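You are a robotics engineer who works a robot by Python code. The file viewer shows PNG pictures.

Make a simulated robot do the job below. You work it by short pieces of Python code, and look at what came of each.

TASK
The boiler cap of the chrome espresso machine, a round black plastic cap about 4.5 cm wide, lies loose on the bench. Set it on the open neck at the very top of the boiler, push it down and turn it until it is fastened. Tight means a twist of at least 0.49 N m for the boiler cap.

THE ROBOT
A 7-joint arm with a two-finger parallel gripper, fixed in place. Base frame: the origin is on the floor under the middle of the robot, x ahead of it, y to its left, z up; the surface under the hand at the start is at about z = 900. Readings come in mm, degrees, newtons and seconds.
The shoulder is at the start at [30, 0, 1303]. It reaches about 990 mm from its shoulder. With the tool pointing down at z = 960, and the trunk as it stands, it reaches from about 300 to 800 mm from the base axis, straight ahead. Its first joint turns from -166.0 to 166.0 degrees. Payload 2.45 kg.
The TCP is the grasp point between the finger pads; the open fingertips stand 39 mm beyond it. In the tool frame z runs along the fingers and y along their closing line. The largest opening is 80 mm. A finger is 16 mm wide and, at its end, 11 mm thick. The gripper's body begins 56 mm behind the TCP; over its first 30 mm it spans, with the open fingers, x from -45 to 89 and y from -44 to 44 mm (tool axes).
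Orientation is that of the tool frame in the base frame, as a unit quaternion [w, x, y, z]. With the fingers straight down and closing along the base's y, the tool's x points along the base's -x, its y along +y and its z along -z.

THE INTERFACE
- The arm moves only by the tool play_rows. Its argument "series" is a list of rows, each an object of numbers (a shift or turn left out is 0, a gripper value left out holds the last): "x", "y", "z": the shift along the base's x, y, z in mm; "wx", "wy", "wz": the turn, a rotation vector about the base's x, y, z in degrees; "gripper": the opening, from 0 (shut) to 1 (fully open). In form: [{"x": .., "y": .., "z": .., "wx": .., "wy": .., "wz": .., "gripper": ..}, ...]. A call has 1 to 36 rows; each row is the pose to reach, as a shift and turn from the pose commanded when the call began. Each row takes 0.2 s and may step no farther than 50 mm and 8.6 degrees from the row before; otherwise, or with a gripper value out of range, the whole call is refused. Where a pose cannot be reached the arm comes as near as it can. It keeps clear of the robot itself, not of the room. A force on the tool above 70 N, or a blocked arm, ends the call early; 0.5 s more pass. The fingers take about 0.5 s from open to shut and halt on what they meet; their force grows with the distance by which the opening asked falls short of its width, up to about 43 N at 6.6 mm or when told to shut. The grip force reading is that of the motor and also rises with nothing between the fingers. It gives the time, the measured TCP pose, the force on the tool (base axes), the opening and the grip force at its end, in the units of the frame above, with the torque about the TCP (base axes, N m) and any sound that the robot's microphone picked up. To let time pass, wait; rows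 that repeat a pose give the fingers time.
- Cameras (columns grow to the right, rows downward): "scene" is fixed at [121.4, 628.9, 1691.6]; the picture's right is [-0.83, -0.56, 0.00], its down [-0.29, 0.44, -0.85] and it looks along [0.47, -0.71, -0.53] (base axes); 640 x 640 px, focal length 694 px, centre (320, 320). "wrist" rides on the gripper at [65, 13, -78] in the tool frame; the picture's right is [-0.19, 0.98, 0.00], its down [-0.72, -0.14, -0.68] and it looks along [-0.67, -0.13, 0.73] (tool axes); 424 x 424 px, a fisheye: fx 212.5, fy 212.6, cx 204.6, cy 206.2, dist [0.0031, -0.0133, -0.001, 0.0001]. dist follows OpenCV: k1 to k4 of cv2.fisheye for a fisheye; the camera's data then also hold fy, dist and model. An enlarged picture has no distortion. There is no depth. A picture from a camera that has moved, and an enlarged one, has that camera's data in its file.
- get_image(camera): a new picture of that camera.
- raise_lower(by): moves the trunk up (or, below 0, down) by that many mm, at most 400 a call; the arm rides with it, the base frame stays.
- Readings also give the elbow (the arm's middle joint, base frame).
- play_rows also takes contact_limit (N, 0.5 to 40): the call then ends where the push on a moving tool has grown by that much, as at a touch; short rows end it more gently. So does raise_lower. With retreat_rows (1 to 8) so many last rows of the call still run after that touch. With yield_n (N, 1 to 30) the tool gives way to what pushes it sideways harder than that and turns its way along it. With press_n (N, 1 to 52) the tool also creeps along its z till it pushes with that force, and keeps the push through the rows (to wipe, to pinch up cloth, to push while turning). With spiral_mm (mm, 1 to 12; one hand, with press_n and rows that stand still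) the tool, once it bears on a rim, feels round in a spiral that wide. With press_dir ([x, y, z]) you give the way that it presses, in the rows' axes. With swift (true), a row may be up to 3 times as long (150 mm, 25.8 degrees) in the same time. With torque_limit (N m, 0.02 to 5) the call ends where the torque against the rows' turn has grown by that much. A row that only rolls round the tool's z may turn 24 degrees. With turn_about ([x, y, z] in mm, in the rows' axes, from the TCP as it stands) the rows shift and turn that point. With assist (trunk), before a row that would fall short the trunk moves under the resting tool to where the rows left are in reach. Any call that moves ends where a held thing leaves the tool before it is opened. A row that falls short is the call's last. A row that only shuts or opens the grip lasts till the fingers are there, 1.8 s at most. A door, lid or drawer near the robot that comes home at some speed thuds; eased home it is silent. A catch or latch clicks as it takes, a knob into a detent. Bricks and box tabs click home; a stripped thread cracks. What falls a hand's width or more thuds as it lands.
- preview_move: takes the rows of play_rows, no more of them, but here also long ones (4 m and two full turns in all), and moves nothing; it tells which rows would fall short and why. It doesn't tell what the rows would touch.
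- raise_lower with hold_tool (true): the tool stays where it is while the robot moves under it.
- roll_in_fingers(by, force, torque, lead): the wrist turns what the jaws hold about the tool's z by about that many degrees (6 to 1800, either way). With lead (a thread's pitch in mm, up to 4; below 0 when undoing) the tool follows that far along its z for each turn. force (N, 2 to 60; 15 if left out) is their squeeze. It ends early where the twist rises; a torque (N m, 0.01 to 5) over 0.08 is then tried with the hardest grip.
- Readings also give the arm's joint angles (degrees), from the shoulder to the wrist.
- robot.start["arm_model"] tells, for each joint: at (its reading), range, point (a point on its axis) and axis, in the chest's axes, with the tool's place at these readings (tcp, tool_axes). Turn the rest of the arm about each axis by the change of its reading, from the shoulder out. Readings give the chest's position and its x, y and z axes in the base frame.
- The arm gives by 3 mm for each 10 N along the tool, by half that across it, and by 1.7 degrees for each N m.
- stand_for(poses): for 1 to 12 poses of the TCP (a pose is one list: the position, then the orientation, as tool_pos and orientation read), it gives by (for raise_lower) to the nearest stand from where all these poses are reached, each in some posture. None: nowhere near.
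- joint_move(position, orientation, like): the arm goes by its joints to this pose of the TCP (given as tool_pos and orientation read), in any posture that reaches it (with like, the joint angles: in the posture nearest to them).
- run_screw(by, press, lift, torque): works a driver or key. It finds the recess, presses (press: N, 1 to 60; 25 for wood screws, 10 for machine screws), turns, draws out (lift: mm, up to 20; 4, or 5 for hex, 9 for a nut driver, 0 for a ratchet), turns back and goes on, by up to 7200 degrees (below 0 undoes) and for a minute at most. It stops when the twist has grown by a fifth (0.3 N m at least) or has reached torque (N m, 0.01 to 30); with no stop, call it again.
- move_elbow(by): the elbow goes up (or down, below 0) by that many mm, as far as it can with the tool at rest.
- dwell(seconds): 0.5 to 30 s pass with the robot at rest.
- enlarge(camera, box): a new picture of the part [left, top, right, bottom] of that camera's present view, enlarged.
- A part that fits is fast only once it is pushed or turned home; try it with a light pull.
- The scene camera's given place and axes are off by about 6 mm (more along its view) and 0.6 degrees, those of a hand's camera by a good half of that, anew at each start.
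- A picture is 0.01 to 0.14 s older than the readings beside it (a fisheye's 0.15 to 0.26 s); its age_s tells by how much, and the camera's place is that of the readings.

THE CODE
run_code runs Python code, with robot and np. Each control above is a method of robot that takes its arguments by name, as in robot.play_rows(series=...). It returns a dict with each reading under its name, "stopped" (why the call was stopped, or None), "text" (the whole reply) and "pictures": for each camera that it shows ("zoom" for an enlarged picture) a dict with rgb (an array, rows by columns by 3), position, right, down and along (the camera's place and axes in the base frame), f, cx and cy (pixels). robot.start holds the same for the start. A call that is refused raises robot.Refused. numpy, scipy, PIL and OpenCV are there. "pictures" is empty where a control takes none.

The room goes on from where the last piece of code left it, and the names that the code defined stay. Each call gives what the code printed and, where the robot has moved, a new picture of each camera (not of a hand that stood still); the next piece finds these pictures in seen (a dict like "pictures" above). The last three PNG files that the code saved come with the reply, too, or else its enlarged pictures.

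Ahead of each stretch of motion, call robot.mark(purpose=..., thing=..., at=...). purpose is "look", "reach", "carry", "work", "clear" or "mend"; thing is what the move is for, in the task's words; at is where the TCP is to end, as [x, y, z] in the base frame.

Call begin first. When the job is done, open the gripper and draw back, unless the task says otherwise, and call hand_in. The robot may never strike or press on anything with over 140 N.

Request:
begin()

```text
The code runs in /workdir/runs/start0.
clock: 0.0
tool_pos: [534.7, -209.8, 1504.7]
orientation: [0.0, 0.0, 1.0, 0.0]
wrist_force: [0.3, -0.1, 0.6]
torque: [0.0, 0.0, 0.02]
gripper_width: 80.3
grasp_force: 0.0
joint angles: [21.5, 19.3, -1.5, 71.3, 0.5, 89.4, -23.0]
elbow: [188.2, -62.5, 1672.1]
trunk travel left (down, up): [-332.0, 208.0]
chest position: [0.5, 0.4, 1302.8]
chest axes: [[1.0, 0.0002, -0.0003], [-0.0002, 1.0, 0.0], [0.0003, 0.0, 1.0]]
at 0 s; pictures: scene, wrist
```

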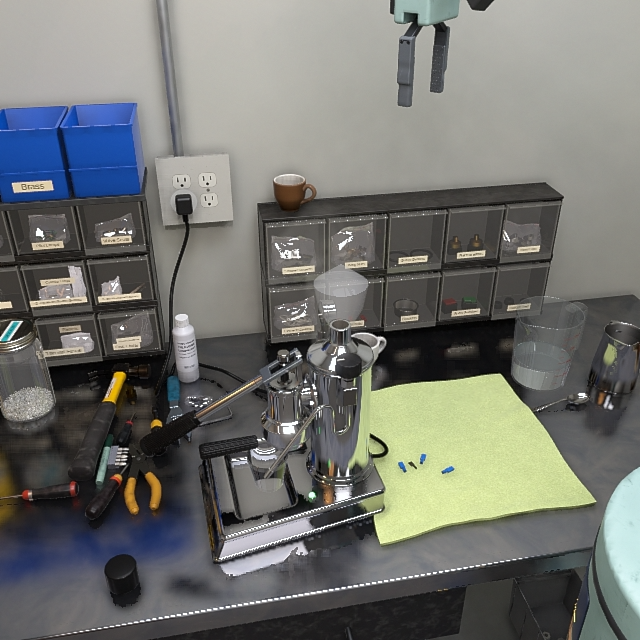

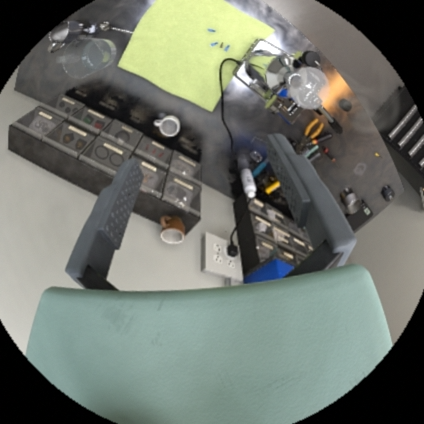

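```python
import json
print({k:v for k,v in robot.start.items() if k not in('pictures','text')})
for k,p in robot.start['pictures'].items():
    print(k,{a:b for a,b in p.items() if a!='rgb'})
z1=robot.enlarge(camera='scene',box=[70,530,180,640])
z2=robot.enlarge(camera='scene',box=[285,295,395,405])
z3=robot.enlarge(camera='scene',box=[130,260,450,580])
for z in (z1,z2,z3): print({a:b for a,b in z['pictures']['zoom'].items() if a!='rgb'})
```

```text
{'stopped': None, 'clock': 0.0, 'tool_pos': [534.7, -209.8, 1504.7], 'orientation': [0.0, 0.0, 1.0, 0.0], 'wrist_force': [0.3, -0.1, 0.6], 'torque': [0.0, 0.0, 0.02], 'gripper_width': 80.3, 'grasp_force': 0.0, 'joint angles': [21.5, 19.3, -1.5, 71.3, 0.5, 89.4, -23.0], 'elbow': [188.2, -62.5, 1672.1], 'trunk travel left (down, up)': [-332.0, 208.0], 'chest position': [0.5, 0.4, 1302.8], 'chest axes': [[1.0, 0.0002, -0.0003], [-0.0002, 1.0, 0.0], [0.0003, 0.0, 1.0]], 'arm_model': {'at': [21.5, 19.3, -1.55, 71.31, 0.53, 89.39, -22.99], 'range': [[-164.0, 164.0], [-84.0, 118.0], [-147.0, 147.0], [2.0, 147.0], [-164.0, 164.0], [-115.0, 115.0], [-172.0, 172.0]], 'point': [[29.7, 0.0, -172.8], [29.6, 0.0, 0.3], [67.0, -14.7, 115.1], [188.6, -63.7, 370.1], [299.4, -110.3, 408.4], [533.8, -209.6, 405.7], [533.8, -209.6, 335.7]], 'axis': [[0.0003, 0.0, -1.0], [0.3665, 0.9304, 0.0001], [0.3073, -0.1211, 0.9439], [0.3901, 0.9207, -0.0088], [0.9207, -0.3901, -0.0104], [0.3902, 0.9207, 0.0004], [0.0004, 0.0002, -1.0]], 'slides': [False, False, False, False, False, False, False], 'tcp': [533.9, -209.6, 202.1], 'tool_axes': [[-1.0, -0.0004, -0.0004], [-0.0004, 1.0, 0.0002], [0.0004, 0.0002, -1.0]]}}
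scene {'position': array([ 121.4,  628.9, 1691.6]), 'right': array([-0.8306, -0.5569,  0.    ]), 'down': array([-0.2927,  0.4365, -0.8507]), 'along': array([ 0.4738, -0.7066, -0.5256]), 'f': 694.1, 'cx': 320.0, 'cy': 320.0, 'age_s': 0.023}
wrist {'position': array([ 470.2, -196.4, 1581.7]), 'right': array([ 1.930e-01,  9.812e-01, -4.000e-04]), 'down': array([ 0.7182, -0.141 ,  0.6814]), 'along': array([ 0.6686, -0.1317, -0.7319]), 'f': 212.5, 'cx': 204.6, 'cy': 206.2, 'fy': 212.6, 'dist': array([ 0.0031, -0.0133, -0.001 ,  0.0001]), 'model': 'fisheye', 'age_s': 0.226}
{'position': array([ 121.4,  628.9, 1691.6]), 'right': array([-0.8306, -0.5569,  0.    ]), 'down': array([-0.2927,  0.4365, -0.8507]), 'along': array([ 0.4738, -0.7066, -0.5256]), 'f': 4038.6, 'cx': 1454.5, 'cy': -1221.8, 'age_s': 0.023}
{'position': array([ 121.4,  628.9, 1691.6]), 'right': array([-0.8306, -0.5569,  0.    ]), 'down': array([-0.2927,  0.4365, -0.8507]), 'along': array([ 0.4738, -0.7066, -0.5256]), 'f': 4038.6, 'cx': 203.6, 'cy': 145.5, 'age_s': 0.023}
{'position': array([ 121.4,  628.9, 1691.6]), 'right': array([-0.8306, -0.5569,  0.    ]), 'down': array([-0.2927,  0.4365, -0.8507]), 'along': array([ 0.4738, -0.7066, -0.5256]), 'f': 1388.3, 'cx': 380.0, 'cy': 120.0, 'age_s': 0.023}
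at 0 s; pictures: 002_zoom.png, 003_zoom.png, 004_zoom.png
```

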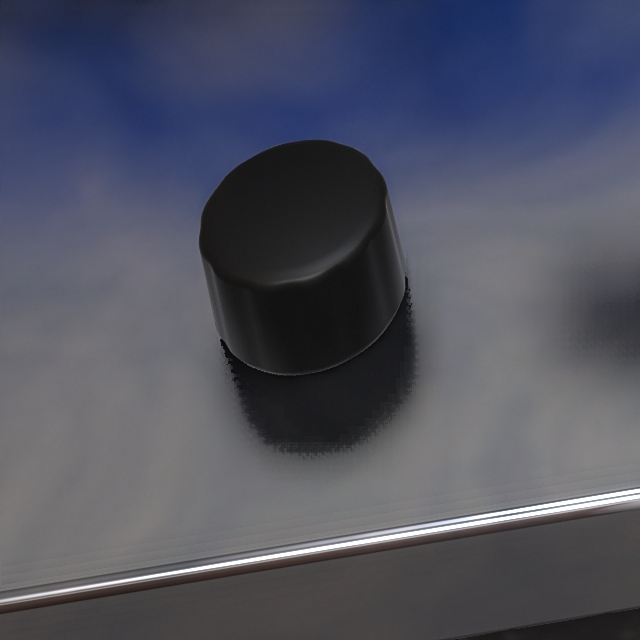

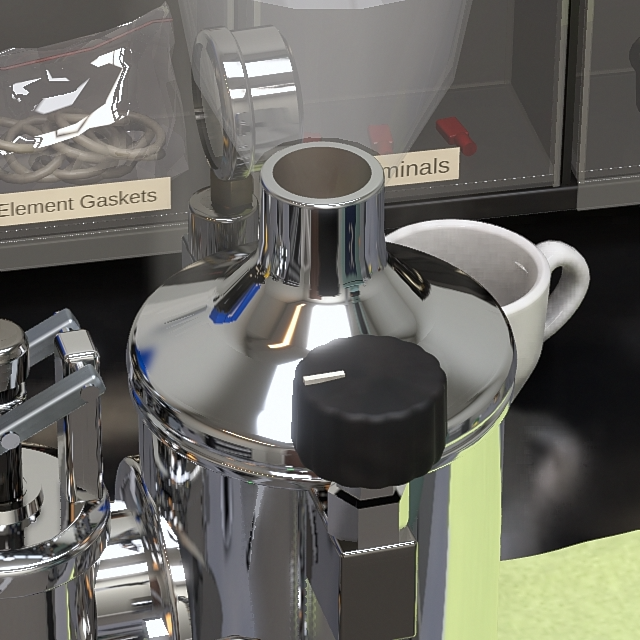

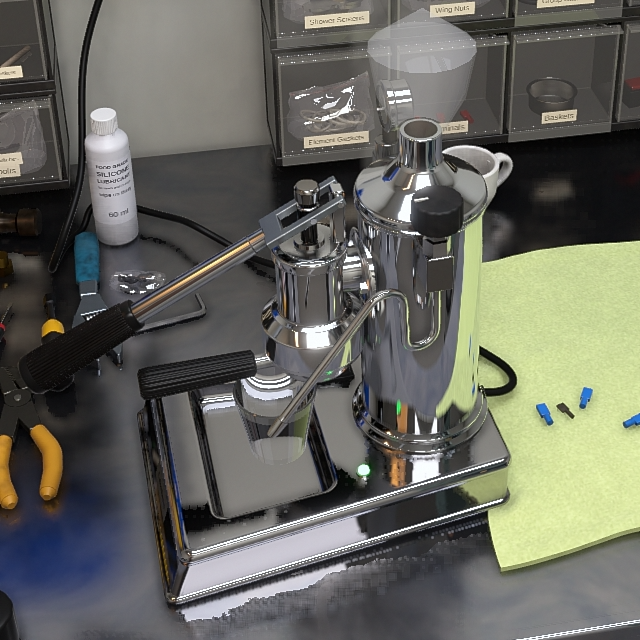

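```python
z4=robot.enlarge(camera='scene',box=[285,245,395,355])
z5=robot.enlarge(camera='wrist',box=[230,25,360,155])
z6=robot.enlarge(camera='wrist',box=[275,55,345,125])
for z in (z4,z5,z6): print({a:b for a,b in z['pictures']['zoom'].items() if a!='rgb'})
```

```text
{'position': array([ 121.4,  628.9, 1691.6]), 'right': array([-0.8306, -0.5569,  0.    ]), 'down': array([-0.2927,  0.4365, -0.8507]), 'along': array([ 0.4738, -0.7066, -0.5256]), 'f': 4038.6, 'cx': 203.6, 'cy': 436.4, 'age_s': 0.023}
{'position': array([ 470.2, -196.4, 1581.7]), 'right': array([ 1.930e-01,  9.812e-01, -4.000e-04]), 'down': array([ 0.7182, -0.141 ,  0.6814]), 'along': array([ 0.6686, -0.1317, -0.7319]), 'f': 209.7, 'cx': -25.9, 'cy': 449.5, 'age_s': 0.226}
{'position': array([ 470.2, -196.4, 1581.7]), 'right': array([ 1.930e-01,  9.812e-01, -4.000e-04]), 'down': array([ 0.7182, -0.141 ,  0.6814]), 'along': array([ 0.6686, -0.1317, -0.7319]), 'f': 627.8, 'cx': -221.1, 'cy': 686.5, 'age_s': 0.226}
at 0 s; pictures: 005_zoom.png, 006_zoom.png, 007_zoom.png
```

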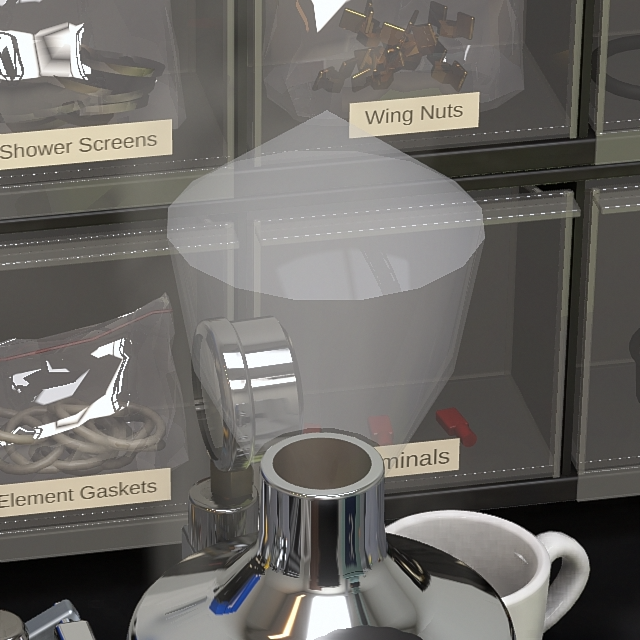

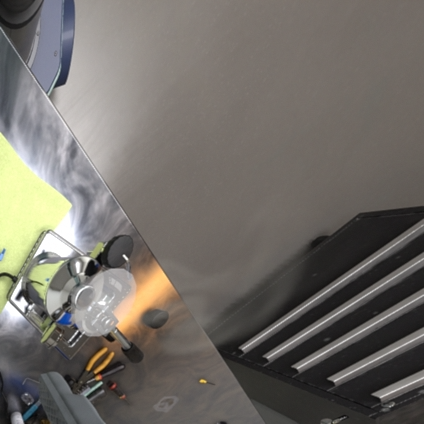

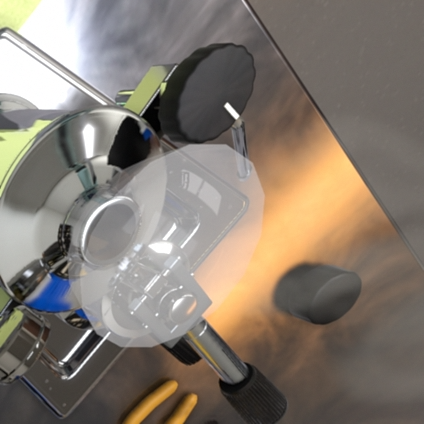

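```python
import cv2
from PIL import Image
from scipy.spatial.transform import Rotation as Rot
def ray(p,u,v):
    if p.get('model')=='fisheye':
        K=np.array([[p['f'],0,p['cx']],[0,p['fy'],p['cy']],[0,0,1]])
        x,y=cv2.fisheye.undistortPoints(np.array([[[u,v]]],float),K,np.array(p['dist']))[0,0]
    else:
        x,y=(u-p['cx'])/p['f'],(v-p['cy'])/p['f']
    d=x*p['right']+y*p['down']+p['along']
    return np.array(p['position'],float),d/np.linalg.norm(d)
def proj(p,X):
    d=np.atleast_2d(X)-p['position']
    c=np.stack([d@p['right'],d@p['down'],d@p['along']],1)
    if p.get('model')=='fisheye':
        r=np.hypot(c[:,0],c[:,1]); th=np.arctan2(r,c[:,2]); k=p['dist']
        td=th*(1+k[0]*th**2+k[1]*th**4+k[2]*th**6+k[3]*th**8)
        return np.stack([p['cx']+p['f']*td*c[:,0]/r,p['cy']+p['fy']*td*c[:,1]/r],1)
    return np.stack([p['cx']+p['f']*c[:,0]/c[:,2],p['cy']+p['f']*c[:,1]/c[:,2]],1)
def tri(rs):
    A=sum(np.eye(3)-np.outer(d,d) for o,d in rs); b=sum((np.eye(3)-np.outer(d,d))@o for o,d in rs)
    X=np.linalg.solve(A,b); return X,[np.linalg.norm(np.cross(X-o,d)) for o,d in rs]
def atz(p,u,v,z):
    o,d=ray(p,u,v); return o+d*(z-o[2])/d[2]
Z=lambda z:z['pictures']['zoom']
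print('neck',tri([ray(Z(z4),321.5,463),ray(Z(z6),110,229)]))
print('cap',tri([ray(Z(z1),293,212),ray(Z(z6),334,297)]))
print(atz(Z(z1),315,308,900))
z7=robot.enlarge(camera='wrist',box=[282,68,312,98])
z8=robot.enlarge(camera='wrist',box=[332,92,358,118])
for z in (z7,z8): print({a:b for a,b in z['pictures']['zoom'].items() if a!='rgb'})
```

```text
neck (array([ 544.23866523,  -44.41541632, 1195.0916507 ]), [np.float64(3.8572836154887513), np.float64(3.857283615488603)])
cap (array([688.93470007, 267.50903019, 927.10905748]), [np.float64(4.389605769076162), np.float64(4.389605769076277)])
[679.06236553 270.25499021 900.        ]
{'position': array([ 470.2, -196.4, 1581.7]), 'right': array([ 1.930e-01,  9.812e-01, -4.000e-04]), 'down': array([ 0.7182, -0.141 ,  0.6814]), 'along': array([ 0.6686, -0.1317, -0.7319]), 'f': 1570.9, 'cx': -643.4, 'cy': 1348.3, 'age_s': 0.226}
{'position': array([ 470.2, -196.4, 1581.7]), 'right': array([ 1.930e-01,  9.812e-01, -4.000e-04]), 'down': array([ 0.7182, -0.141 ,  0.6814]), 'along': array([ 0.6686, -0.1317, -0.7319]), 'f': 1479.7, 'cx': -1090.7, 'cy': 1152.8, 'age_s': 0.226}
at 0 s; pictures: 008_zoom.png, 009_zoom.png
```

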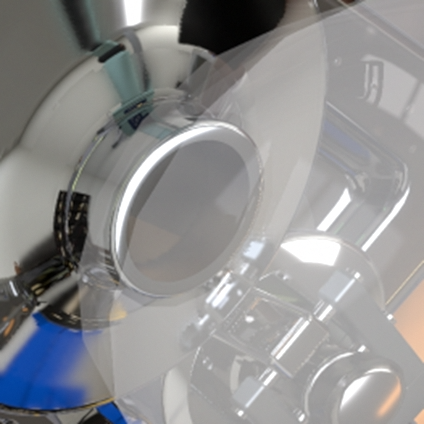

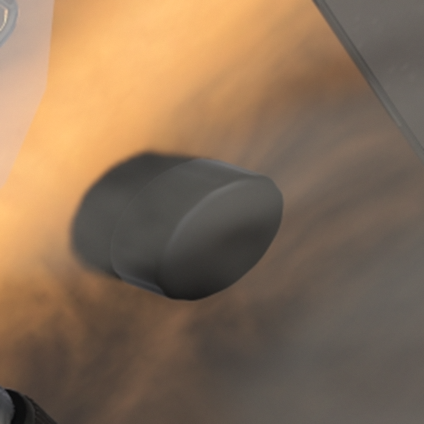

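```python
print('neck',tri([ray(Z(z4),321.5,463),ray(Z(z7),187,210)]))
print('cap',tri([ray(Z(z1),293,212),ray(Z(z8),222,238)]))
print('knob',tri([ray(Z(z2),369,377),ray(Z(z6),210,92)]))
z9=robot.enlarge(camera='wrist',box=[255,60,325,130])
z10=robot.enlarge(camera='scene',box=[370,0,500,130])
z11=robot.enlarge(camera='wrist',box=[40,100,380,320])
for z in (z9,z10,z11): print({a:b for a,b in z['pictures']['zoom'].items() if a!='rgb'})
```

```text
neck (array([ 544.7889954 ,  -44.22468079, 1195.29145302]), [np.float64(4.472908452705892), np.float64(4.472908452705723)])
cap (array([689.10103173, 268.12497983, 928.34867601]), [np.float64(5.294716582921036), np.float64(5.294716582920992)])
knob (array([ 5.02680951e+02, -1.44404826e-01,  1.17857101e+03]), [np.float64(3.1667837858059467), np.float64(3.166783785805887)])
{'position': array([ 470.2, -196.4, 1581.7]), 'right': array([ 1.930e-01,  9.812e-01, -4.000e-04]), 'down': array([ 0.7182, -0.141 ,  0.6814]), 'along': array([ 0.6686, -0.1317, -0.7319]), 'f': 725.0, 'cx': -168.4, 'cy': 700.8, 'age_s': 0.226}
{'position': array([ 121.4,  628.9, 1691.6]), 'right': array([-0.8306, -0.5569,  0.    ]), 'down': array([-0.2927,  0.4365, -0.8507]), 'along': array([ 0.4738, -0.7066, -0.5256]), 'f': 3417.2, 'cx': -246.2, 'cy': 1575.4, 'age_s': 0.023}
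{'position': array([ 470.2, -196.4, 1581.7]), 'right': array([ 1.930e-01,  9.812e-01, -4.000e-04]), 'down': array([ 0.7182, -0.141 ,  0.6814]), 'along': array([ 0.6686, -0.1317, -0.7319]), 'f': 173.7, 'cx': 199.5, 'cy': 205.3, 'age_s': 0.226}
at 0 s; pictures: 010_zoom.png, 011_zoom.png, 012_zoom.png
```

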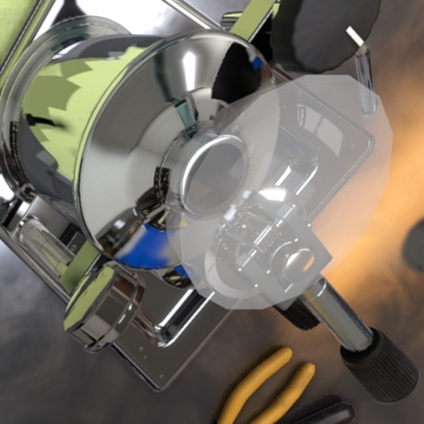

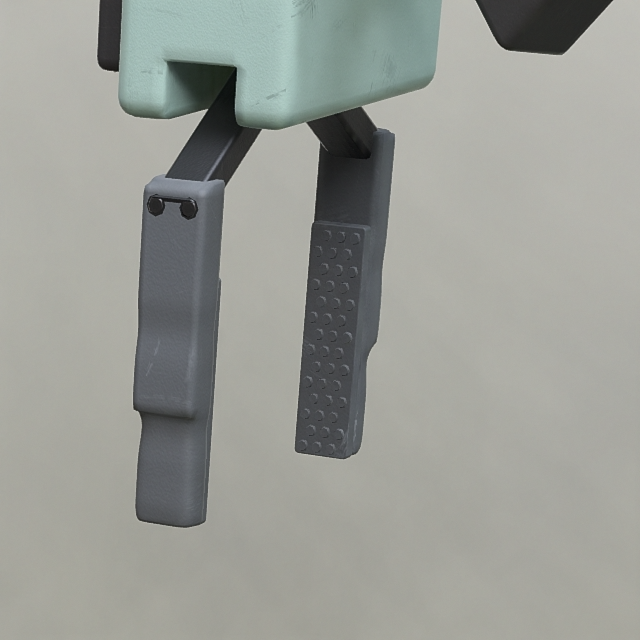

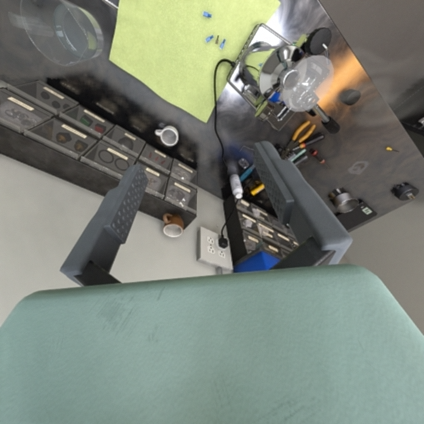

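```python
print('gauge',tri([ray(Z(z4),247,392),ray(Z(z9),104,306)]))
T=np.array([534.7,-209.8,1504.7])
for nm,y in (('near outer',51),('near inner',40),('far inner',-40),('far outer',-51)):
    P=np.array([T+[8,y,-39],T+[-8,y,-39]])
    print(nm,proj(Z(z10),P).round(0).tolist(),proj(Z(z11),P).round(0).tolist())
def atx(p,u,v,x):
    o,d=ray(p,u,v); return o+d*(x-o[0])/d[0]
for uv in [(166,177),(233,70),(205,180),(238,122),(136,517),(197,526),(145,185),(156,206)]:
    print(uv,(atx(Z(z10),*uv,542.7)-T).round(1))
def quat(R):
    q=R.as_quat(); return [q[3],q[0],q[1],q[2]]
def Rq(q): return Rot.from_quat([q[1],q[2],q[3],q[0]])
R0=Rq([0,0,1,0])
for yaw in (-60,-30,0,30,60,90):
    q=quat(Rot.from_euler('z',yaw,degrees=True)*R0)
    print(yaw,robot.stand_for(poses=[[685,268,958]+q,[685,268,1300]+q,[545,-44,1250]+q])['text'])
print(robot.preview_move(series=[dict(x=0,y=165,z=-130),dict(x=150,y=478,z=-300,wz=30),dict(x=150,y=478,z=-545,wz=30)])['text'])
```

```text
gauge (array([ 592.52102761,  -84.16988812, 1179.23629292]), [np.float64(5.414284728658553), np.float64(5.4142847286585765)])
near outer [[100.0, 501.0], [156.0, 511.0]] [[268.0, 162.0], [270.0, 141.0]]
near inner [[121.0, 492.0], [176.0, 501.0]] [[253.0, 164.0], [254.0, 144.0]]
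far inner [[261.0, 430.0], [314.0, 438.0]] [[152.0, 181.0], [144.0, 164.0]]
far outer [[279.0, 423.0], [332.0, 430.0]] [[139.0, 183.0], [130.0, 166.0]]
(166, 177) [ 8.  25.5 35.4]
(233, 70) [ 8.  -7.8 56.2]
(205, 180) [ 8.   3.9 31.7]
(238, 122) [  8.  -12.6  43.3]
(136, 517) [  8.   31.  -47.3]
(197, 526) [  8.   -4.8 -57.4]
(145, 185) [ 8.  36.4 35. ]
(156, 206) [ 8.  29.9 29.2]
-60 by: 0.0
-30 by: 0.0
0 by: 0.0
30 by: 0.0
60 by: 0.0
90 by: 0.0
every row is in reach
at 0 s; pictures: scene, wrist
```

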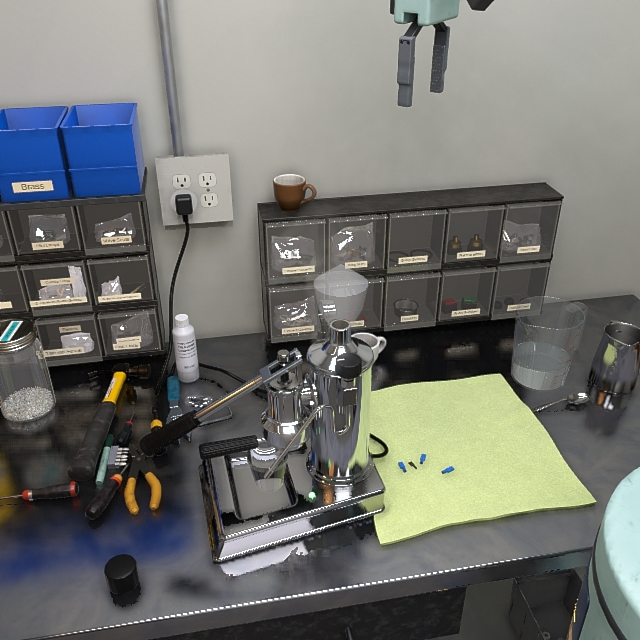

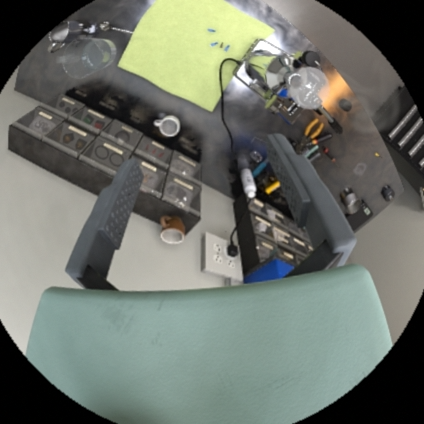

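```python
print('lever end',tri([ray(Z(z3),28,375),ray(Z(z9),388,385)]))
cmd=dict(p=T.copy(),R=R0,g=1.0)
def Ryaw(a): return Rot.from_euler('z',a,degrees=True)*R0
def rows_abs(poses):
    out=[]
    for p,R,g in poses:
        d=np.array(p)-cmd['p']; w=(R*cmd['R'].inv()).as_rotvec(degrees=True)
        r=dict(x=float(d[0]),y=float(d[1]),z=float(d[2]),wx=float(w[0]),wy=float(w[1]),wz=float(w[2]))
        if g is not None: r['gripper']=float(g)
        out.append(r)
    return out
def go(poses,**kw):
    r=robot.play_rows(series=rows_abs(poses),**kw)
    if r['stopped'] is None:
        cmd['p']=np.array(poses[-1][0],float); cmd['R']=poses[-1][1]
    print(r['text']); return r
def bez(P,t):
    P=[np.array(p,float) for p in P]
    while len(P)>1: P=[(1-t)*a+t*b for a,b in zip(P[:-1],P[1:])]
    return P[0]
ctrl=[T,[580,-40,1400],[686,268,1330],[686,268,1040]]
N=24
path=[(bez(ctrl,(i+1)/N),Ryaw(160*(i+1)/N),None) for i in range(N)]
for p in path: print(p[0].round(0),end=' ')
print(robot.preview_move(series=rows_abs(path+[([686,268,958],Ryaw(160),None)]))['text'])
views=[dict(r=robot.start,w=robot.start['pictures']['wrist'])]
```

```text
lever end (array([ 732.43363186,  162.41438274, 1036.93566047]), [np.float64(4.246509120807227), np.float64(4.246509120807231)])
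[ 541. -188. 1492.] [ 547. -165. 1479.] [ 554. -141. 1467.] [ 562. -115. 1454.] [ 569.  -90. 1441.] [ 577.  -64. 1429.] [ 586.  -37. 1416.] [ 594.  -10. 1402.] [ 602.   16. 1388.] [ 611.   42. 1373.] [ 619.   68. 1358.] [ 627.   93. 1342.] [ 635.  117. 1325.] [ 643.  140. 1306.] [ 650.  162. 1287.] [ 657.  182. 1266.] [ 663.  200. 1244.] [ 669.  217. 1220.] [ 674.  232. 1195.] [ 678.  244. 1168.] [ 681.  254. 1139.] [ 684.  262. 1108.] [ 685.  266. 1075.] [ 686.  268. 1040.] every row is in reach
at 0 s; pictures: scene, wrist
```

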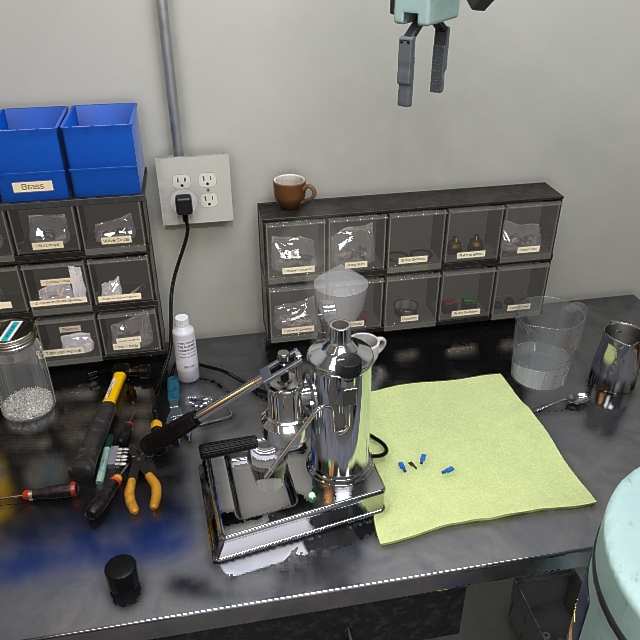

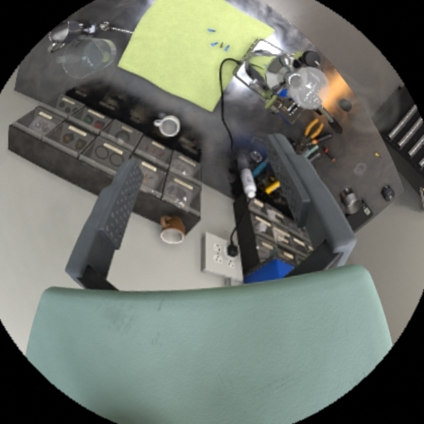

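```python
ctrl=[T,[570,-40,1370],[686,275,1330],[686,268,1030]]
N=20
path=[(bez(ctrl,(i+1)/N),Ryaw(30*min(1,(i+1)/16)),None) for i in range(N)]
robot.mark(purpose='reach',thing='boiler cap',at=[686,268,962])
r=go(path[:6])
w=robot.get_image(camera='wrist')['pictures']['wrist']
neck=np.array([544.8,-44.2,1195.3])
def zoom_at(cam,p,X,h):
    u,v=proj(p,X)[0]; n=640 if cam=='scene' else 424
    u=min(max(u,h),n-h); v=min(max(v,h),n-h)
    return Z(robot.enlarge(camera=cam,box=[int(u-h),int(v-h),int(u-h)+2*h,int(v-h)+2*h]))
S=robot.start['pictures']['scene']
a1=zoom_at('wrist',w,neck,25)
a2=zoom_at('scene',S,np.array(r['tool_pos'])+[0,0,-5],60)
views.append(dict(r=r,w=w,neck=a1,sc=a2))
print(proj(a1,neck))
```

```text
clock: 1.9
tool_pos: [580.6, -32.3, 1399.4]
orientation: [0.002, -0.1, 0.995, 0.0]
wrist_force: [-0.8, 1.1, 0.5]
torque: [-0.01, -0.01, -0.02]
gripper_width: 80.3
grasp_force: 0.0
joint angles: [7.3, 20.8, 5.2, 85.4, -1.9, 73.9, -13.3]
elbow: [206.8, -16.1, 1669.5]
joints allow a turn about the tool's z of: [200.0, -170.0]
trunk travel left (down, up): [-332.0, 208.0]
chest position: [0.3, 0.2, 1302.8]
chest axes: [[1.0, 0.0002, -0.0001], [-0.0002, 1.0, 0.0002], [0.0001, -0.0002, 1.0]]
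[[217.46741314 242.54307588]]
at 2 s; pictures: scene, wrist, 025_zoom.png, 026_zoom.png
```

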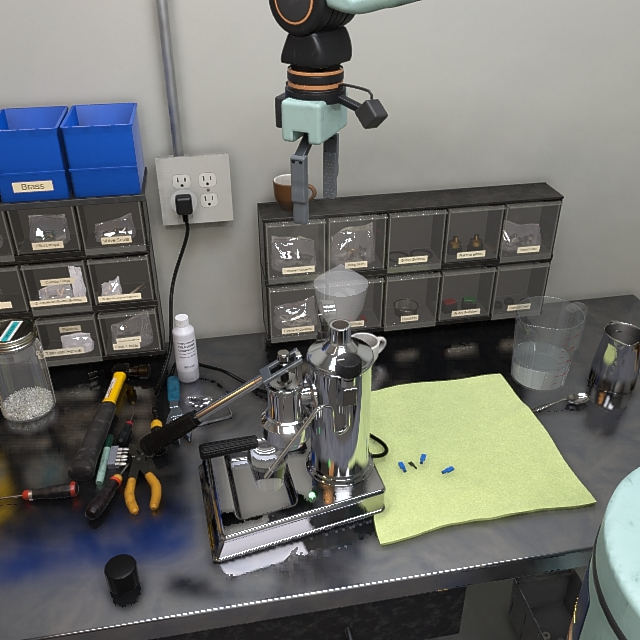

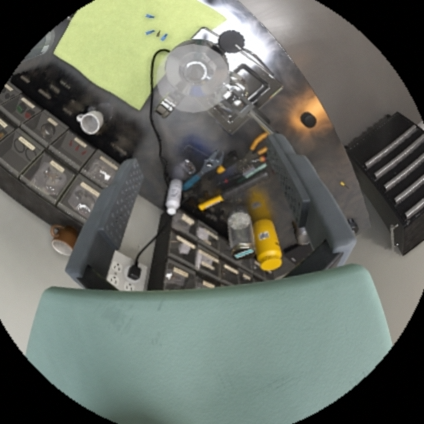

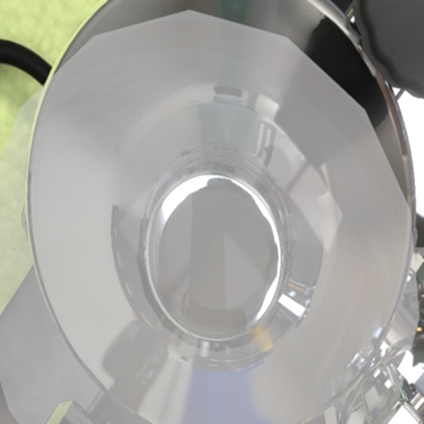

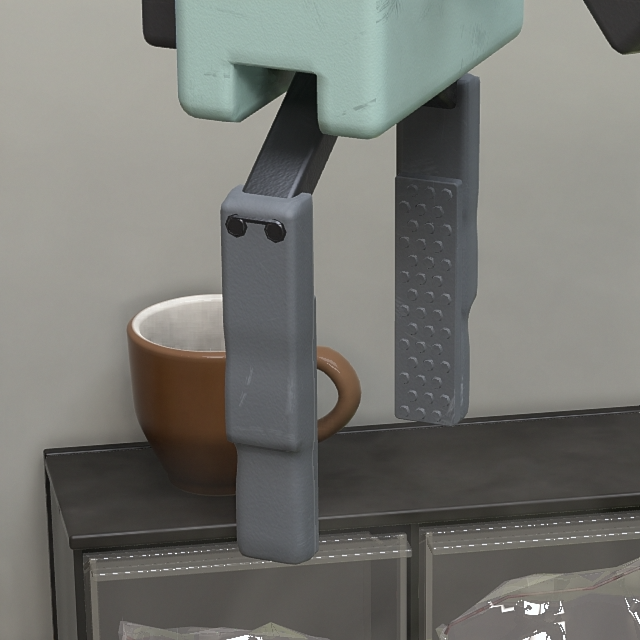

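```python
cap=np.array([688,268,930.])
a3=zoom_at('wrist',w,cap,14)
fL=Z(robot.enlarge(camera='wrist',box=[105,145,155,195]))
fR=Z(robot.enlarge(camera='wrist',box=[252,122,302,172]))
views[-1].update(cap=a3,fL=fL,fR=fR)
def tool2base(r,P): return np.array(r['tool_pos'])+Rq(r['orientation']).apply(P)
print(proj(a3,cap))
print(proj(fL,tool2base(r,[[8,-40.15,39],[-8,-40.15,39]])),proj(fR,tool2base(r,[[8,40.15,39],[-8,40.15,39]])))
print(proj(a2,tool2base(r,[[8,-40.15,39],[-8,-40.15,39]])))
print({a:b for a,b in w.items() if a!='rgb'})
```

```text
[[202.17891338 224.55292288]]
[[321.50995822 141.81425128]
 [389.0510615  290.38737981]] [[140.85068615 152.52388048]
 [136.54519093 320.8775113 ]]
[[417.67347252 408.21152776]
 [356.11209251 398.54804893]]
{'position': array([ 514.3,  -33.8, 1476. ]), 'right': array([-5.4e-03,  1.0e+00,  1.0e-04]), 'down': array([0.7307, 0.0039, 0.6827]), 'along': array([ 0.6827,  0.0038, -0.7307]), 'f': 212.5, 'cx': 204.6, 'cy': 206.2, 'fy': 212.6, 'dist': array([ 0.0031, -0.0133, -0.001 ,  0.0001]), 'model': 'fisheye', 'age_s': 0.212}
at 2 s; pictures: 028_zoom.png, 029_zoom.png, 030_zoom.png
```

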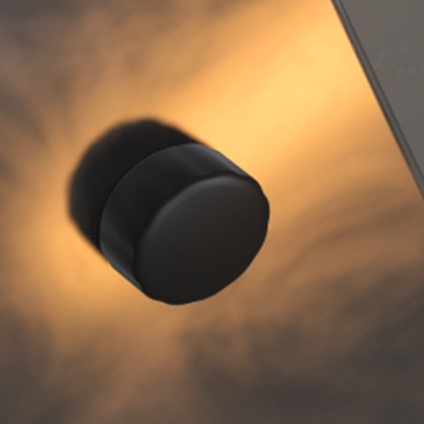

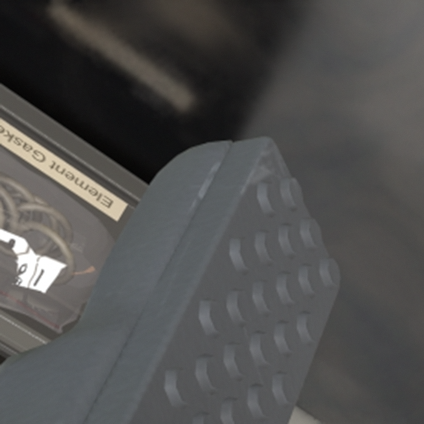

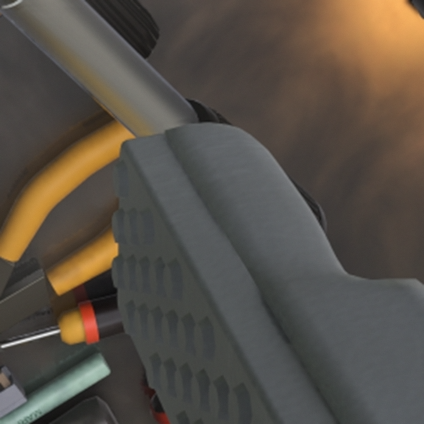

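```python
print(tri([ray(Z(z1),293,212),ray(a3,203,239),ray(Z(z8),222,238)]))
rest=[(p,R,1-0.22*min(1,(i+1)/8)) for i,(p,R,g) in enumerate(path[6:])]
r=go(rest)
w=robot.get_image(camera='wrist')['pictures']['wrist']
b1=zoom_at('wrist',w,cap,45)
b2=zoom_at('scene',S,np.array(r['tool_pos'])+[0,0,-70],60)
views.append(dict(r=r,w=w,cap=b1,sc=b2))
print(proj(b1,cap))
```

```text
(array([690.18150782, 268.74578123, 929.04832416]), [np.float64(6.704484593569847), np.float64(2.8395699968275796), np.float64(3.8951335051434803)])
clock: 5.2
tool_pos: [686.8, 270.9, 1029.7]
orientation: [-0.001, -0.258, 0.966, 0.001]
wrist_force: [0.1, -0.3, 0.0]
torque: [-0.01, -0.04, 0.02]
gripper_width: 62.1
grasp_force: 0.1
joint angles: [-18.0, 66.8, 8.9, 60.6, -10.1, 53.4, -2.3]
elbow: [394.6, 124.8, 1430.0]
joints allow a turn about the tool's z of: [200.0, -190.0]
trunk travel left (down, up): [-332.0, 208.0]
chest position: [0.3, 0.4, 1302.8]
chest axes: [[1.0, 0.0002, -0.0001], [-0.0002, 1.0, 0.0], [0.0001, 0.0, 1.0]]
[[218.05375194 235.98534629]]
at 5 s; pictures: scene, wrist, 033_zoom.png, 034_zoom.png
```

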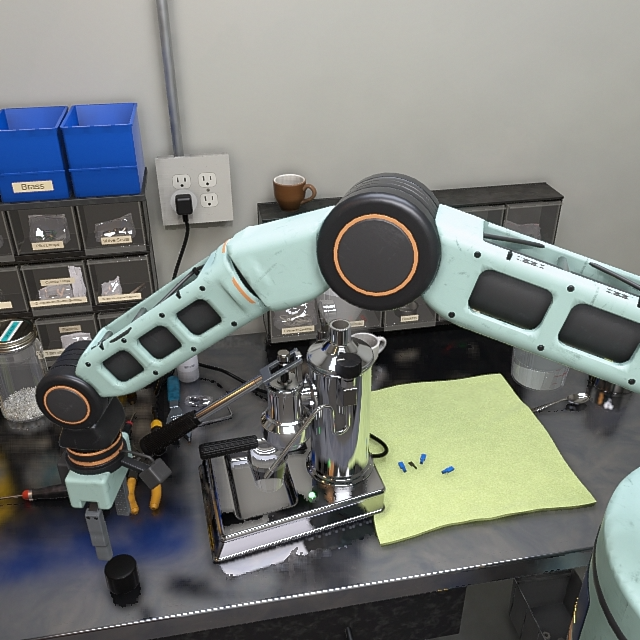

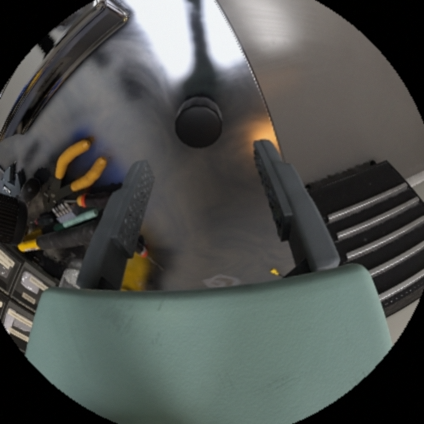

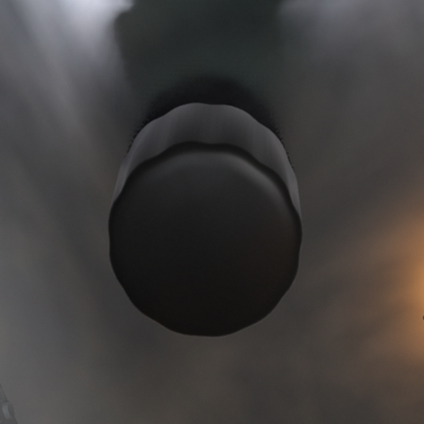

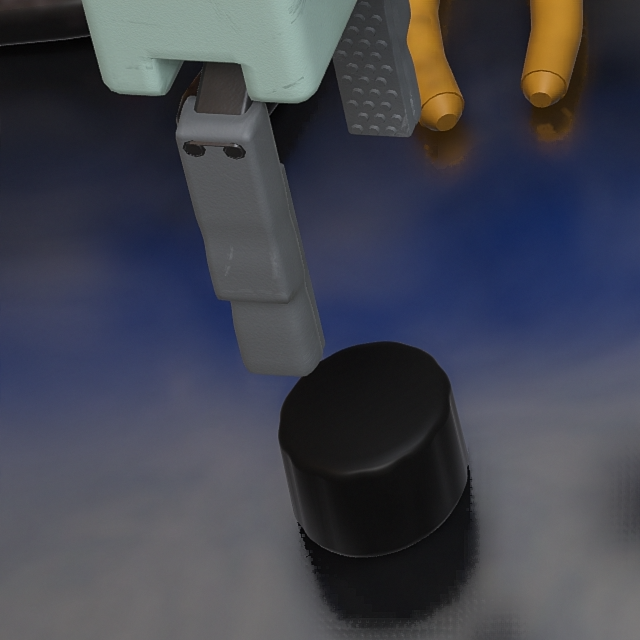

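```python
print(path[5][0])
gL=Z(robot.enlarge(camera='wrist',box=[115,145,165,195]))
gR=Z(robot.enlarge(camera='wrist',box=[240,125,290,175]))
views[-1].update(fL=gL,fR=gR)
b3=zoom_at('scene',S,np.array(r['tool_pos'])+[0,0,-30],53)
print(proj(gL,tool2base(r,[[8,-31,39],[-8,-31,39]])),proj(gR,tool2base(r,[[8,31,39],[-8,31,39]])))
print(proj(b2,tool2base(r,[[8,-31,39],[-8,-31,39]])))
for v in views:
    R=Rq(v['r']['orientation']); ww=v['w']
    print(R.inv().apply(ww['position']-v['r']['tool_pos']).round(2),R.inv().apply(ww['along']).round(4),R.inv().apply(ww['right']).round(4))
```

```text
[ 582.9481  -30.3904 1399.4621]
[[348.92484502 128.8263137 ]
 [410.66174728 282.82555848]] [[114.52320028 153.73525526]
 [119.92150702 324.65631261]]
[[377.02482535 139.68302804]
 [313.59817642 136.34655598]]
[ 64.5  13.4 -77. ] [-0.6686 -0.1317  0.7319] [-1.930e-01  9.812e-01  4.000e-04]
[ 64.97  11.69 -76.86] [-0.6669 -0.1318  0.7334] [-1.937e-01  9.811e-01  3.000e-04]
[ 66.8   12.01 -77.58] [-0.6684 -0.1314  0.7321] [-1.934e-01  9.811e-01 -5.000e-04]
at 5 s; pictures: 036_zoom.png, 037_zoom.png, 038_zoom.png
```

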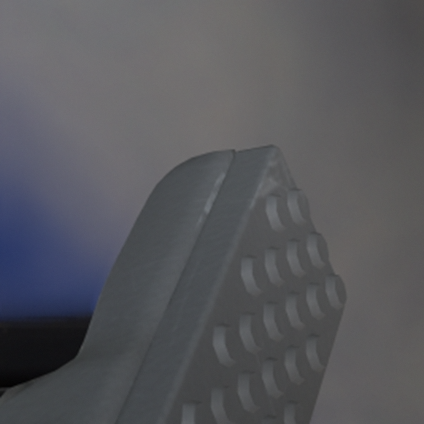

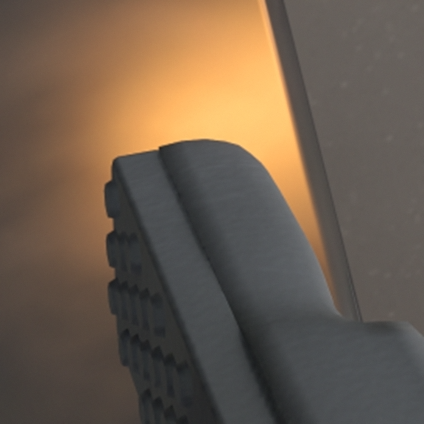

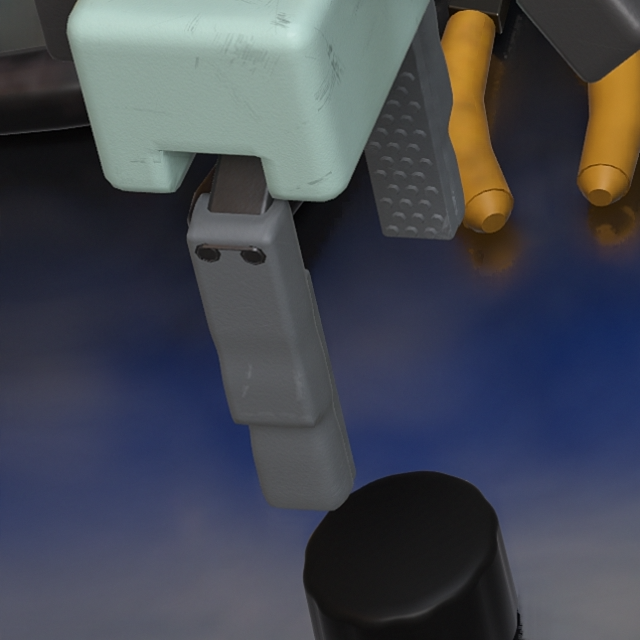

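```python
from scipy.optimize import least_squares
g=robot.get_image(camera='wrist'); print(g.keys(), g['pictures']['wrist']['position'], w['position'], seen['wrist']['position'])
def save(p,name,gain=1.0,gamma=1.0,scale=2,pts=None):
    a=(np.clip((p['rgb']/255.)**gamma*gain,0,1)*255).astype(np.uint8)
    a=cv2.resize(a,None,fx=scale,fy=scale,interpolation=cv2.INTER_CUBIC)
    if pts is not None:
        for u,v in pts: cv2.circle(a,(int(round(u*scale)),int(round(v*scale))),1,(255,0,0),-1)
    Image.fromarray(a).save(name)
save(b1,'b1.png',1.3,0.6); save(a1,'a1.png',1.4,2.0)
Image.fromarray(cv2.resize(((views[1]['w']['rgb'].astype(int)+views[2]['w']['rgb'])//2).astype(np.uint8),None,fx=2,fy=2)).save('ov.png')
```

```text
dict_keys(['stopped', 'text', 'taken', 'pictures']) [ 623.1  247.9 1107.4] [ 623.1  247.9 1107.4] [ 623.1  247.9 1107.4]
at 5 s; pictures: b1.png, a1.png, ov.png
```

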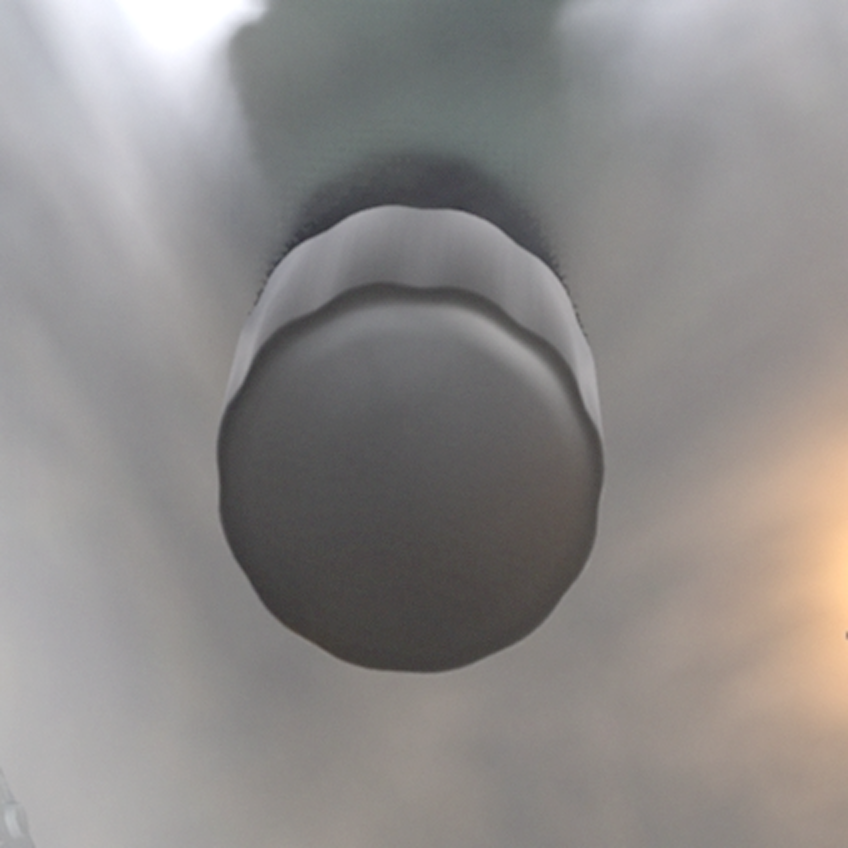

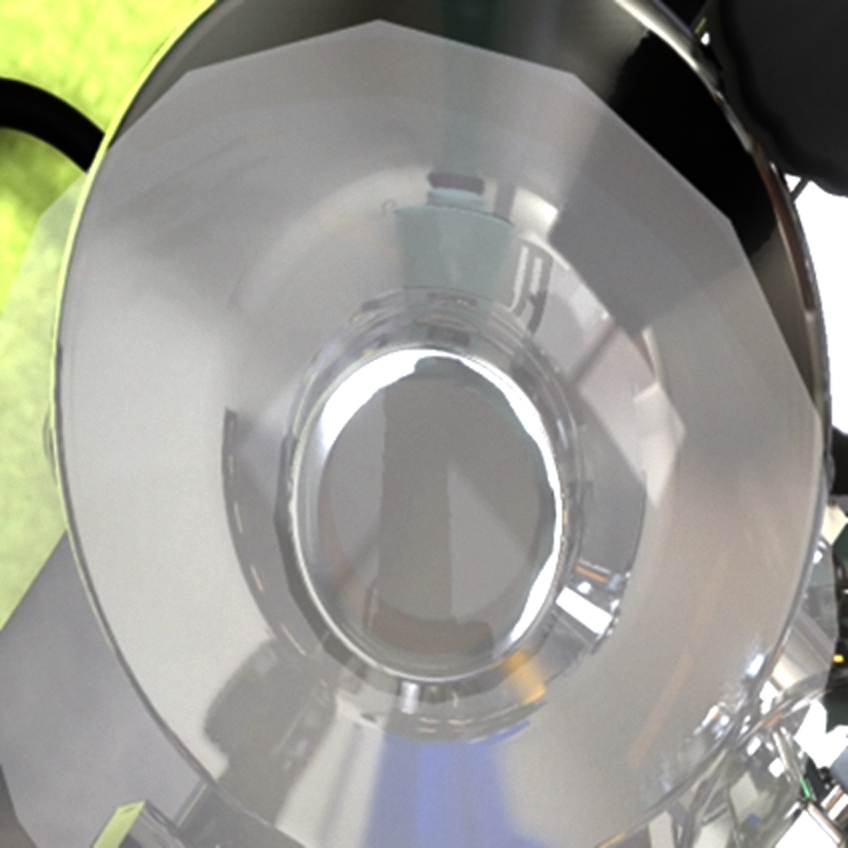

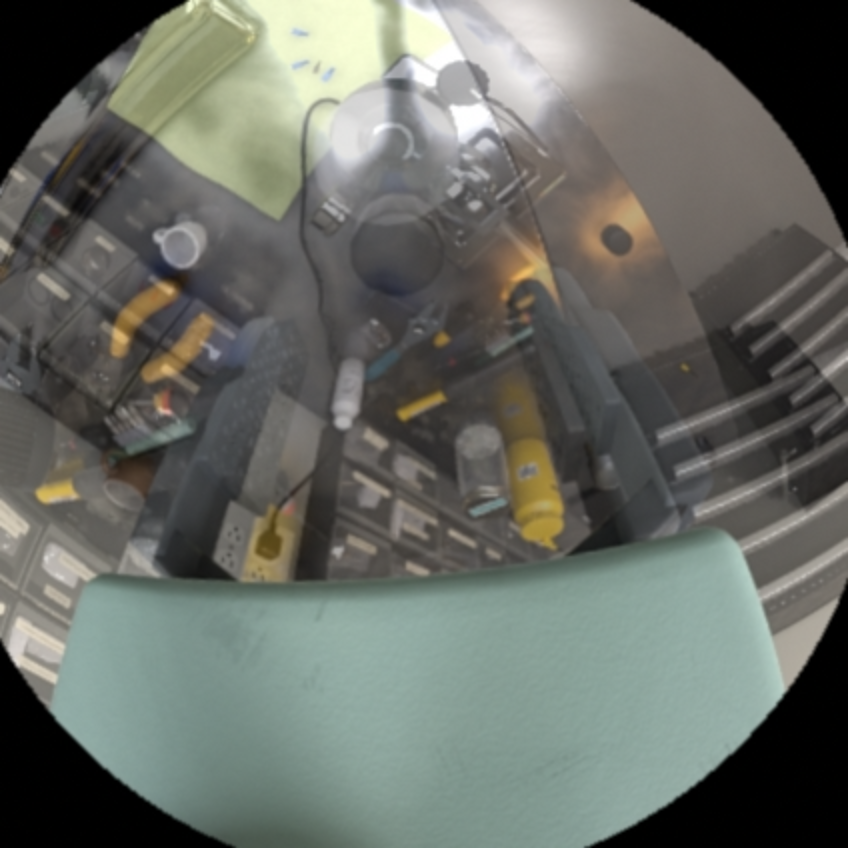

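```python
Wax=np.array([[-0.1933,0.9811,0.0],[0,0,0],[-0.668,-0.1316,0.7325]]); Wax[1]=np.cross(Wax[2],Wax[0]); RW=Rot.from_matrix(Wax.T); pW=np.array([65,13,-78.])
def camR(p): return Rot.from_matrix(np.stack([p['right'],p['down'],p['along']],1))
def withpose(p,o,R):
    M=R.as_matrix(); q={k:v for k,v in p.items()}; q.update(position=o,right=M[:,0],down=M[:,1],along=M[:,2]); return q
class Fit:
    def __init__(s): s.x0={}; s.sig={}
    def add(s,n,v,sig): s.x0[n]=np.atleast_1d(np.array(v,float)); s.sig[n]=np.ones(len(s.x0[n]))*sig
    def unpack(s,x):
        o={};i=0
        for n,v in s.x0.items(): o[n]=x[i:i+len(v)]; i+=len(v)
        return o
    def solve(s,f):
        x0=np.concatenate(list(s.x0.values())); sg=np.concatenate(list(s.sig.values()))
        res=least_squares(lambda x:np.concatenate([(x-x0)/sg]+[np.ravel(a) for a in f(s.unpack(x))]),x0)
        sd=np.sqrt(np.diag(np.linalg.inv(res.jac.T@res.jac)))
        return s.unpack(res.x),s.unpack(sd)
def vprior(v):
    R=Rot.concatenate([Rq(v['r']['orientation']),camR(v['w'])*RW.inv()]).mean()
    return (np.array(v['r']['tool_pos'])+v['w']['position']-R.apply(pW))/2,R
def tpose(P,i):
    p,R=VP[i]; return p+P['t%d'%i],Rot.from_rotvec(P['r%d'%i],degrees=True)*R
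def cam(P,pic,i):
    if i is None: return withpose(pic,S['position']+P['ts'],Rot.from_rotvec(P['rs'],degrees=True)*camR(S))
    p,R=tpose(P,i); return withpose(pic,p+R.apply(pW+P['tw']),R*Rot.from_rotvec(P['rw'],degrees=True)*RW)
def e_pt(c,uv,X):
    o,d=ray(c,*uv); e=np.cross(X-o,d); return e
TH=np.linspace(0,2*np.pi,721)
def circ(C,rad,R=None):
    Q=np.stack([rad*np.cos(TH),rad*np.sin(TH),0*TH],1)
    return C+(Q if R is None else R.apply(Q))
def e_circ(c,uvs,C,rad,R=None):
    q=proj(c,circ(C,rad,R)); out=[]; sc=((C-c['position'])@c['along'])/c['f']
    for uv in uvs:
        k=np.argmin(((q[:-1]-uv)**2).sum(1)); t=q[k+1]-q[k-1 if k else -2]; t/=np.linalg.norm(t); d=uv-q[k]
        out.append((t[0]*d[1]-t[1]*d[0])*sc)
    return np.array(out)
H=lambda L:np.array(L,float)/2
A=lambda L:np.array(L,float)
circs=[(b1,2,'capT',H([(218,460),(221,515),(268,612),(350,663),(440,672),(520,637),(580,570),(604,470),(570,365),(470,290),(380,285),(275,335),(228,405)])),
(b1,2,'capB',H([(395,206),(460,210),(295,248),(550,268)])),
(Z(z1),None,'capT',A([(200,235),(213,190),(260,152),(312,140),(365,155),(386,195),(380,230),(330,277),(260,287),(215,272)])),
(Z(z1),None,'capB',A([(240,362),(290,375),(350,359),(395,319),(407,290)])),
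(a3,1,'capT',A([(269,210),(255,255),(215,293),(175,304),(142,290),(135,255),(165,200),(215,174),(255,182)])),
(a3,1,'capB',A([(101,232),(125,180),(180,144)])),
(Z(z8),0,'capT',A([(283,205),(260,258),(200,299),(165,293),(270,180)])),
(Z(z4),None,'neck',A([(259,464),(384,463),(321,429),(321,498)])),
(a1,1,'neck',H([(292,510),(566,510),(428,346),(428,681)])),
(Z(z7),0,'neck',A([(111,240),(262,175),(212,121),(160,296)]))]
tips=[(fL,1,1,(273,134),8,-1,80.3),(fR,1,1,(121,140),8,1,80.3),(gL,2,2,(277,144),8,-1,62.1),(gR,2,2,(112,157),8,1,62.1),
(Z(z10),None,0,(347,459),8,-1,80.3),(Z(z10),None,0,(295,452),-8,-1,80.3),(a2,None,1,(455,427),8,-1,80.3),(a2,None,1,(395,417),-8,-1,80.3),
(b2,None,2,(410,137),8,-1,62.1),(b2,None,2,(348,134),-8,-1,62.1)]
def resid(P):
    out=[]
    for pic,i,n,uv in circs:
        C,rad={'capT':(P['cap'],P['capr'][0]),'capB':(P['cap']-[0,0,P['caph'][0]],P['caprb'][0]),'neck':(P['neck'],P['neckr'][0])}[n]
        out.append(e_circ(cam(P,pic,i),uv,C,rad)/0.5)
    for pic,i,j,uv,x,s,wd in tips:
        p,R=tpose(P,j); z=P['z80'][0] if wd>70 else P['z62'][0]
        out.append(e_pt(cam(P,pic,i),uv,p+R.apply([x,s*(wd/2+P['pad'][0]),z]))/0.4)
    return out
def mk():
    global VP
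    VP=[vprior(v) for v in views]
    F=Fit()
    for n,v,s in [('ts',[0]*3,6),('rs',[0]*3,.6),('tw',[0]*3,3),('rw',[0]*3,.35),('cap',cap,50),('capr',22,5),('caprb',22,5),('caph',32,10),('neck',neck,50),('neckr',14,5),('z80',39,.5),('z62',39,10),('pad',1,1)]: F.add(n,v,s)
    for i in range(len(views)): F.add('t%d'%i,[0]*3,.6); F.add('r%d'%i,[0]*3,.08)
    return F
P,sd=mk().solve(resid)
for n in P: print(n,P[n].round(2),sd[n].round(2))
print([round(float(np.sqrt((a**2).mean())),2) for a in resid(P)])
p,R=tpose(P,2); print('cap in tool',R.inv().apply(P['cap']-p),P['cap']-p,p)
```

```text
ts [ 2.78  1.74 -0.19] [3.91 3.01 3.55]
rs [-0.21 -0.23  0.33] [0.19 0.21 0.23]
tw [-2.57  1.4   2.33] [0.69 0.39 1.19]
rw [ 0.09  0.21 -0.14] [0.12 0.16 0.16]
cap [692.01 269.07 929.14] [0.87 0.68 1.56]
capr [20.79] [0.11]
caprb [21.41] [0.37]
caph [28.31] [0.87]
neck [ 548.84  -43.09 1198.06] [0.63 0.57 0.91]
neckr [14.19] [0.14]
z80 [38.95] [0.49]
z62 [33.02] [0.84]
pad [0.74] [0.42]
t0 [-0.09  0.06 -0.04] [0.52 0.55 0.53]
r0 [ 0.06 -0.02  0.  ] [0.06 0.07 0.07]
t1 [ 0.12 -0.23  0.06] [0.43 0.48 0.47]
r1 [-0.09  0.02  0.  ] [0.06 0.07 0.07]
t2 [-0.06  0.16 -0.02] [0.58 0.58 0.59]
r2 [ 0.02 -0.   -0.01] [0.08 0.08 0.08]
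[0.5, 0.34, 0.7, 0.59, 0.58, 1.16, 0.31, 1.01, 0.46, 0.38, 0.51, 0.18, 0.19, 0.03, 0.06, 0.46, 0.3, 0.26, 0.15, 0.54]
cap in tool [ -4.5590151   -4.1535071  100.31723612] [   5.7946878    -1.12162538 -100.3331832 ] [ 686.21919923  270.19659824 1029.47565584]
at 5 s; pictures: none, as the robot has not moved
```

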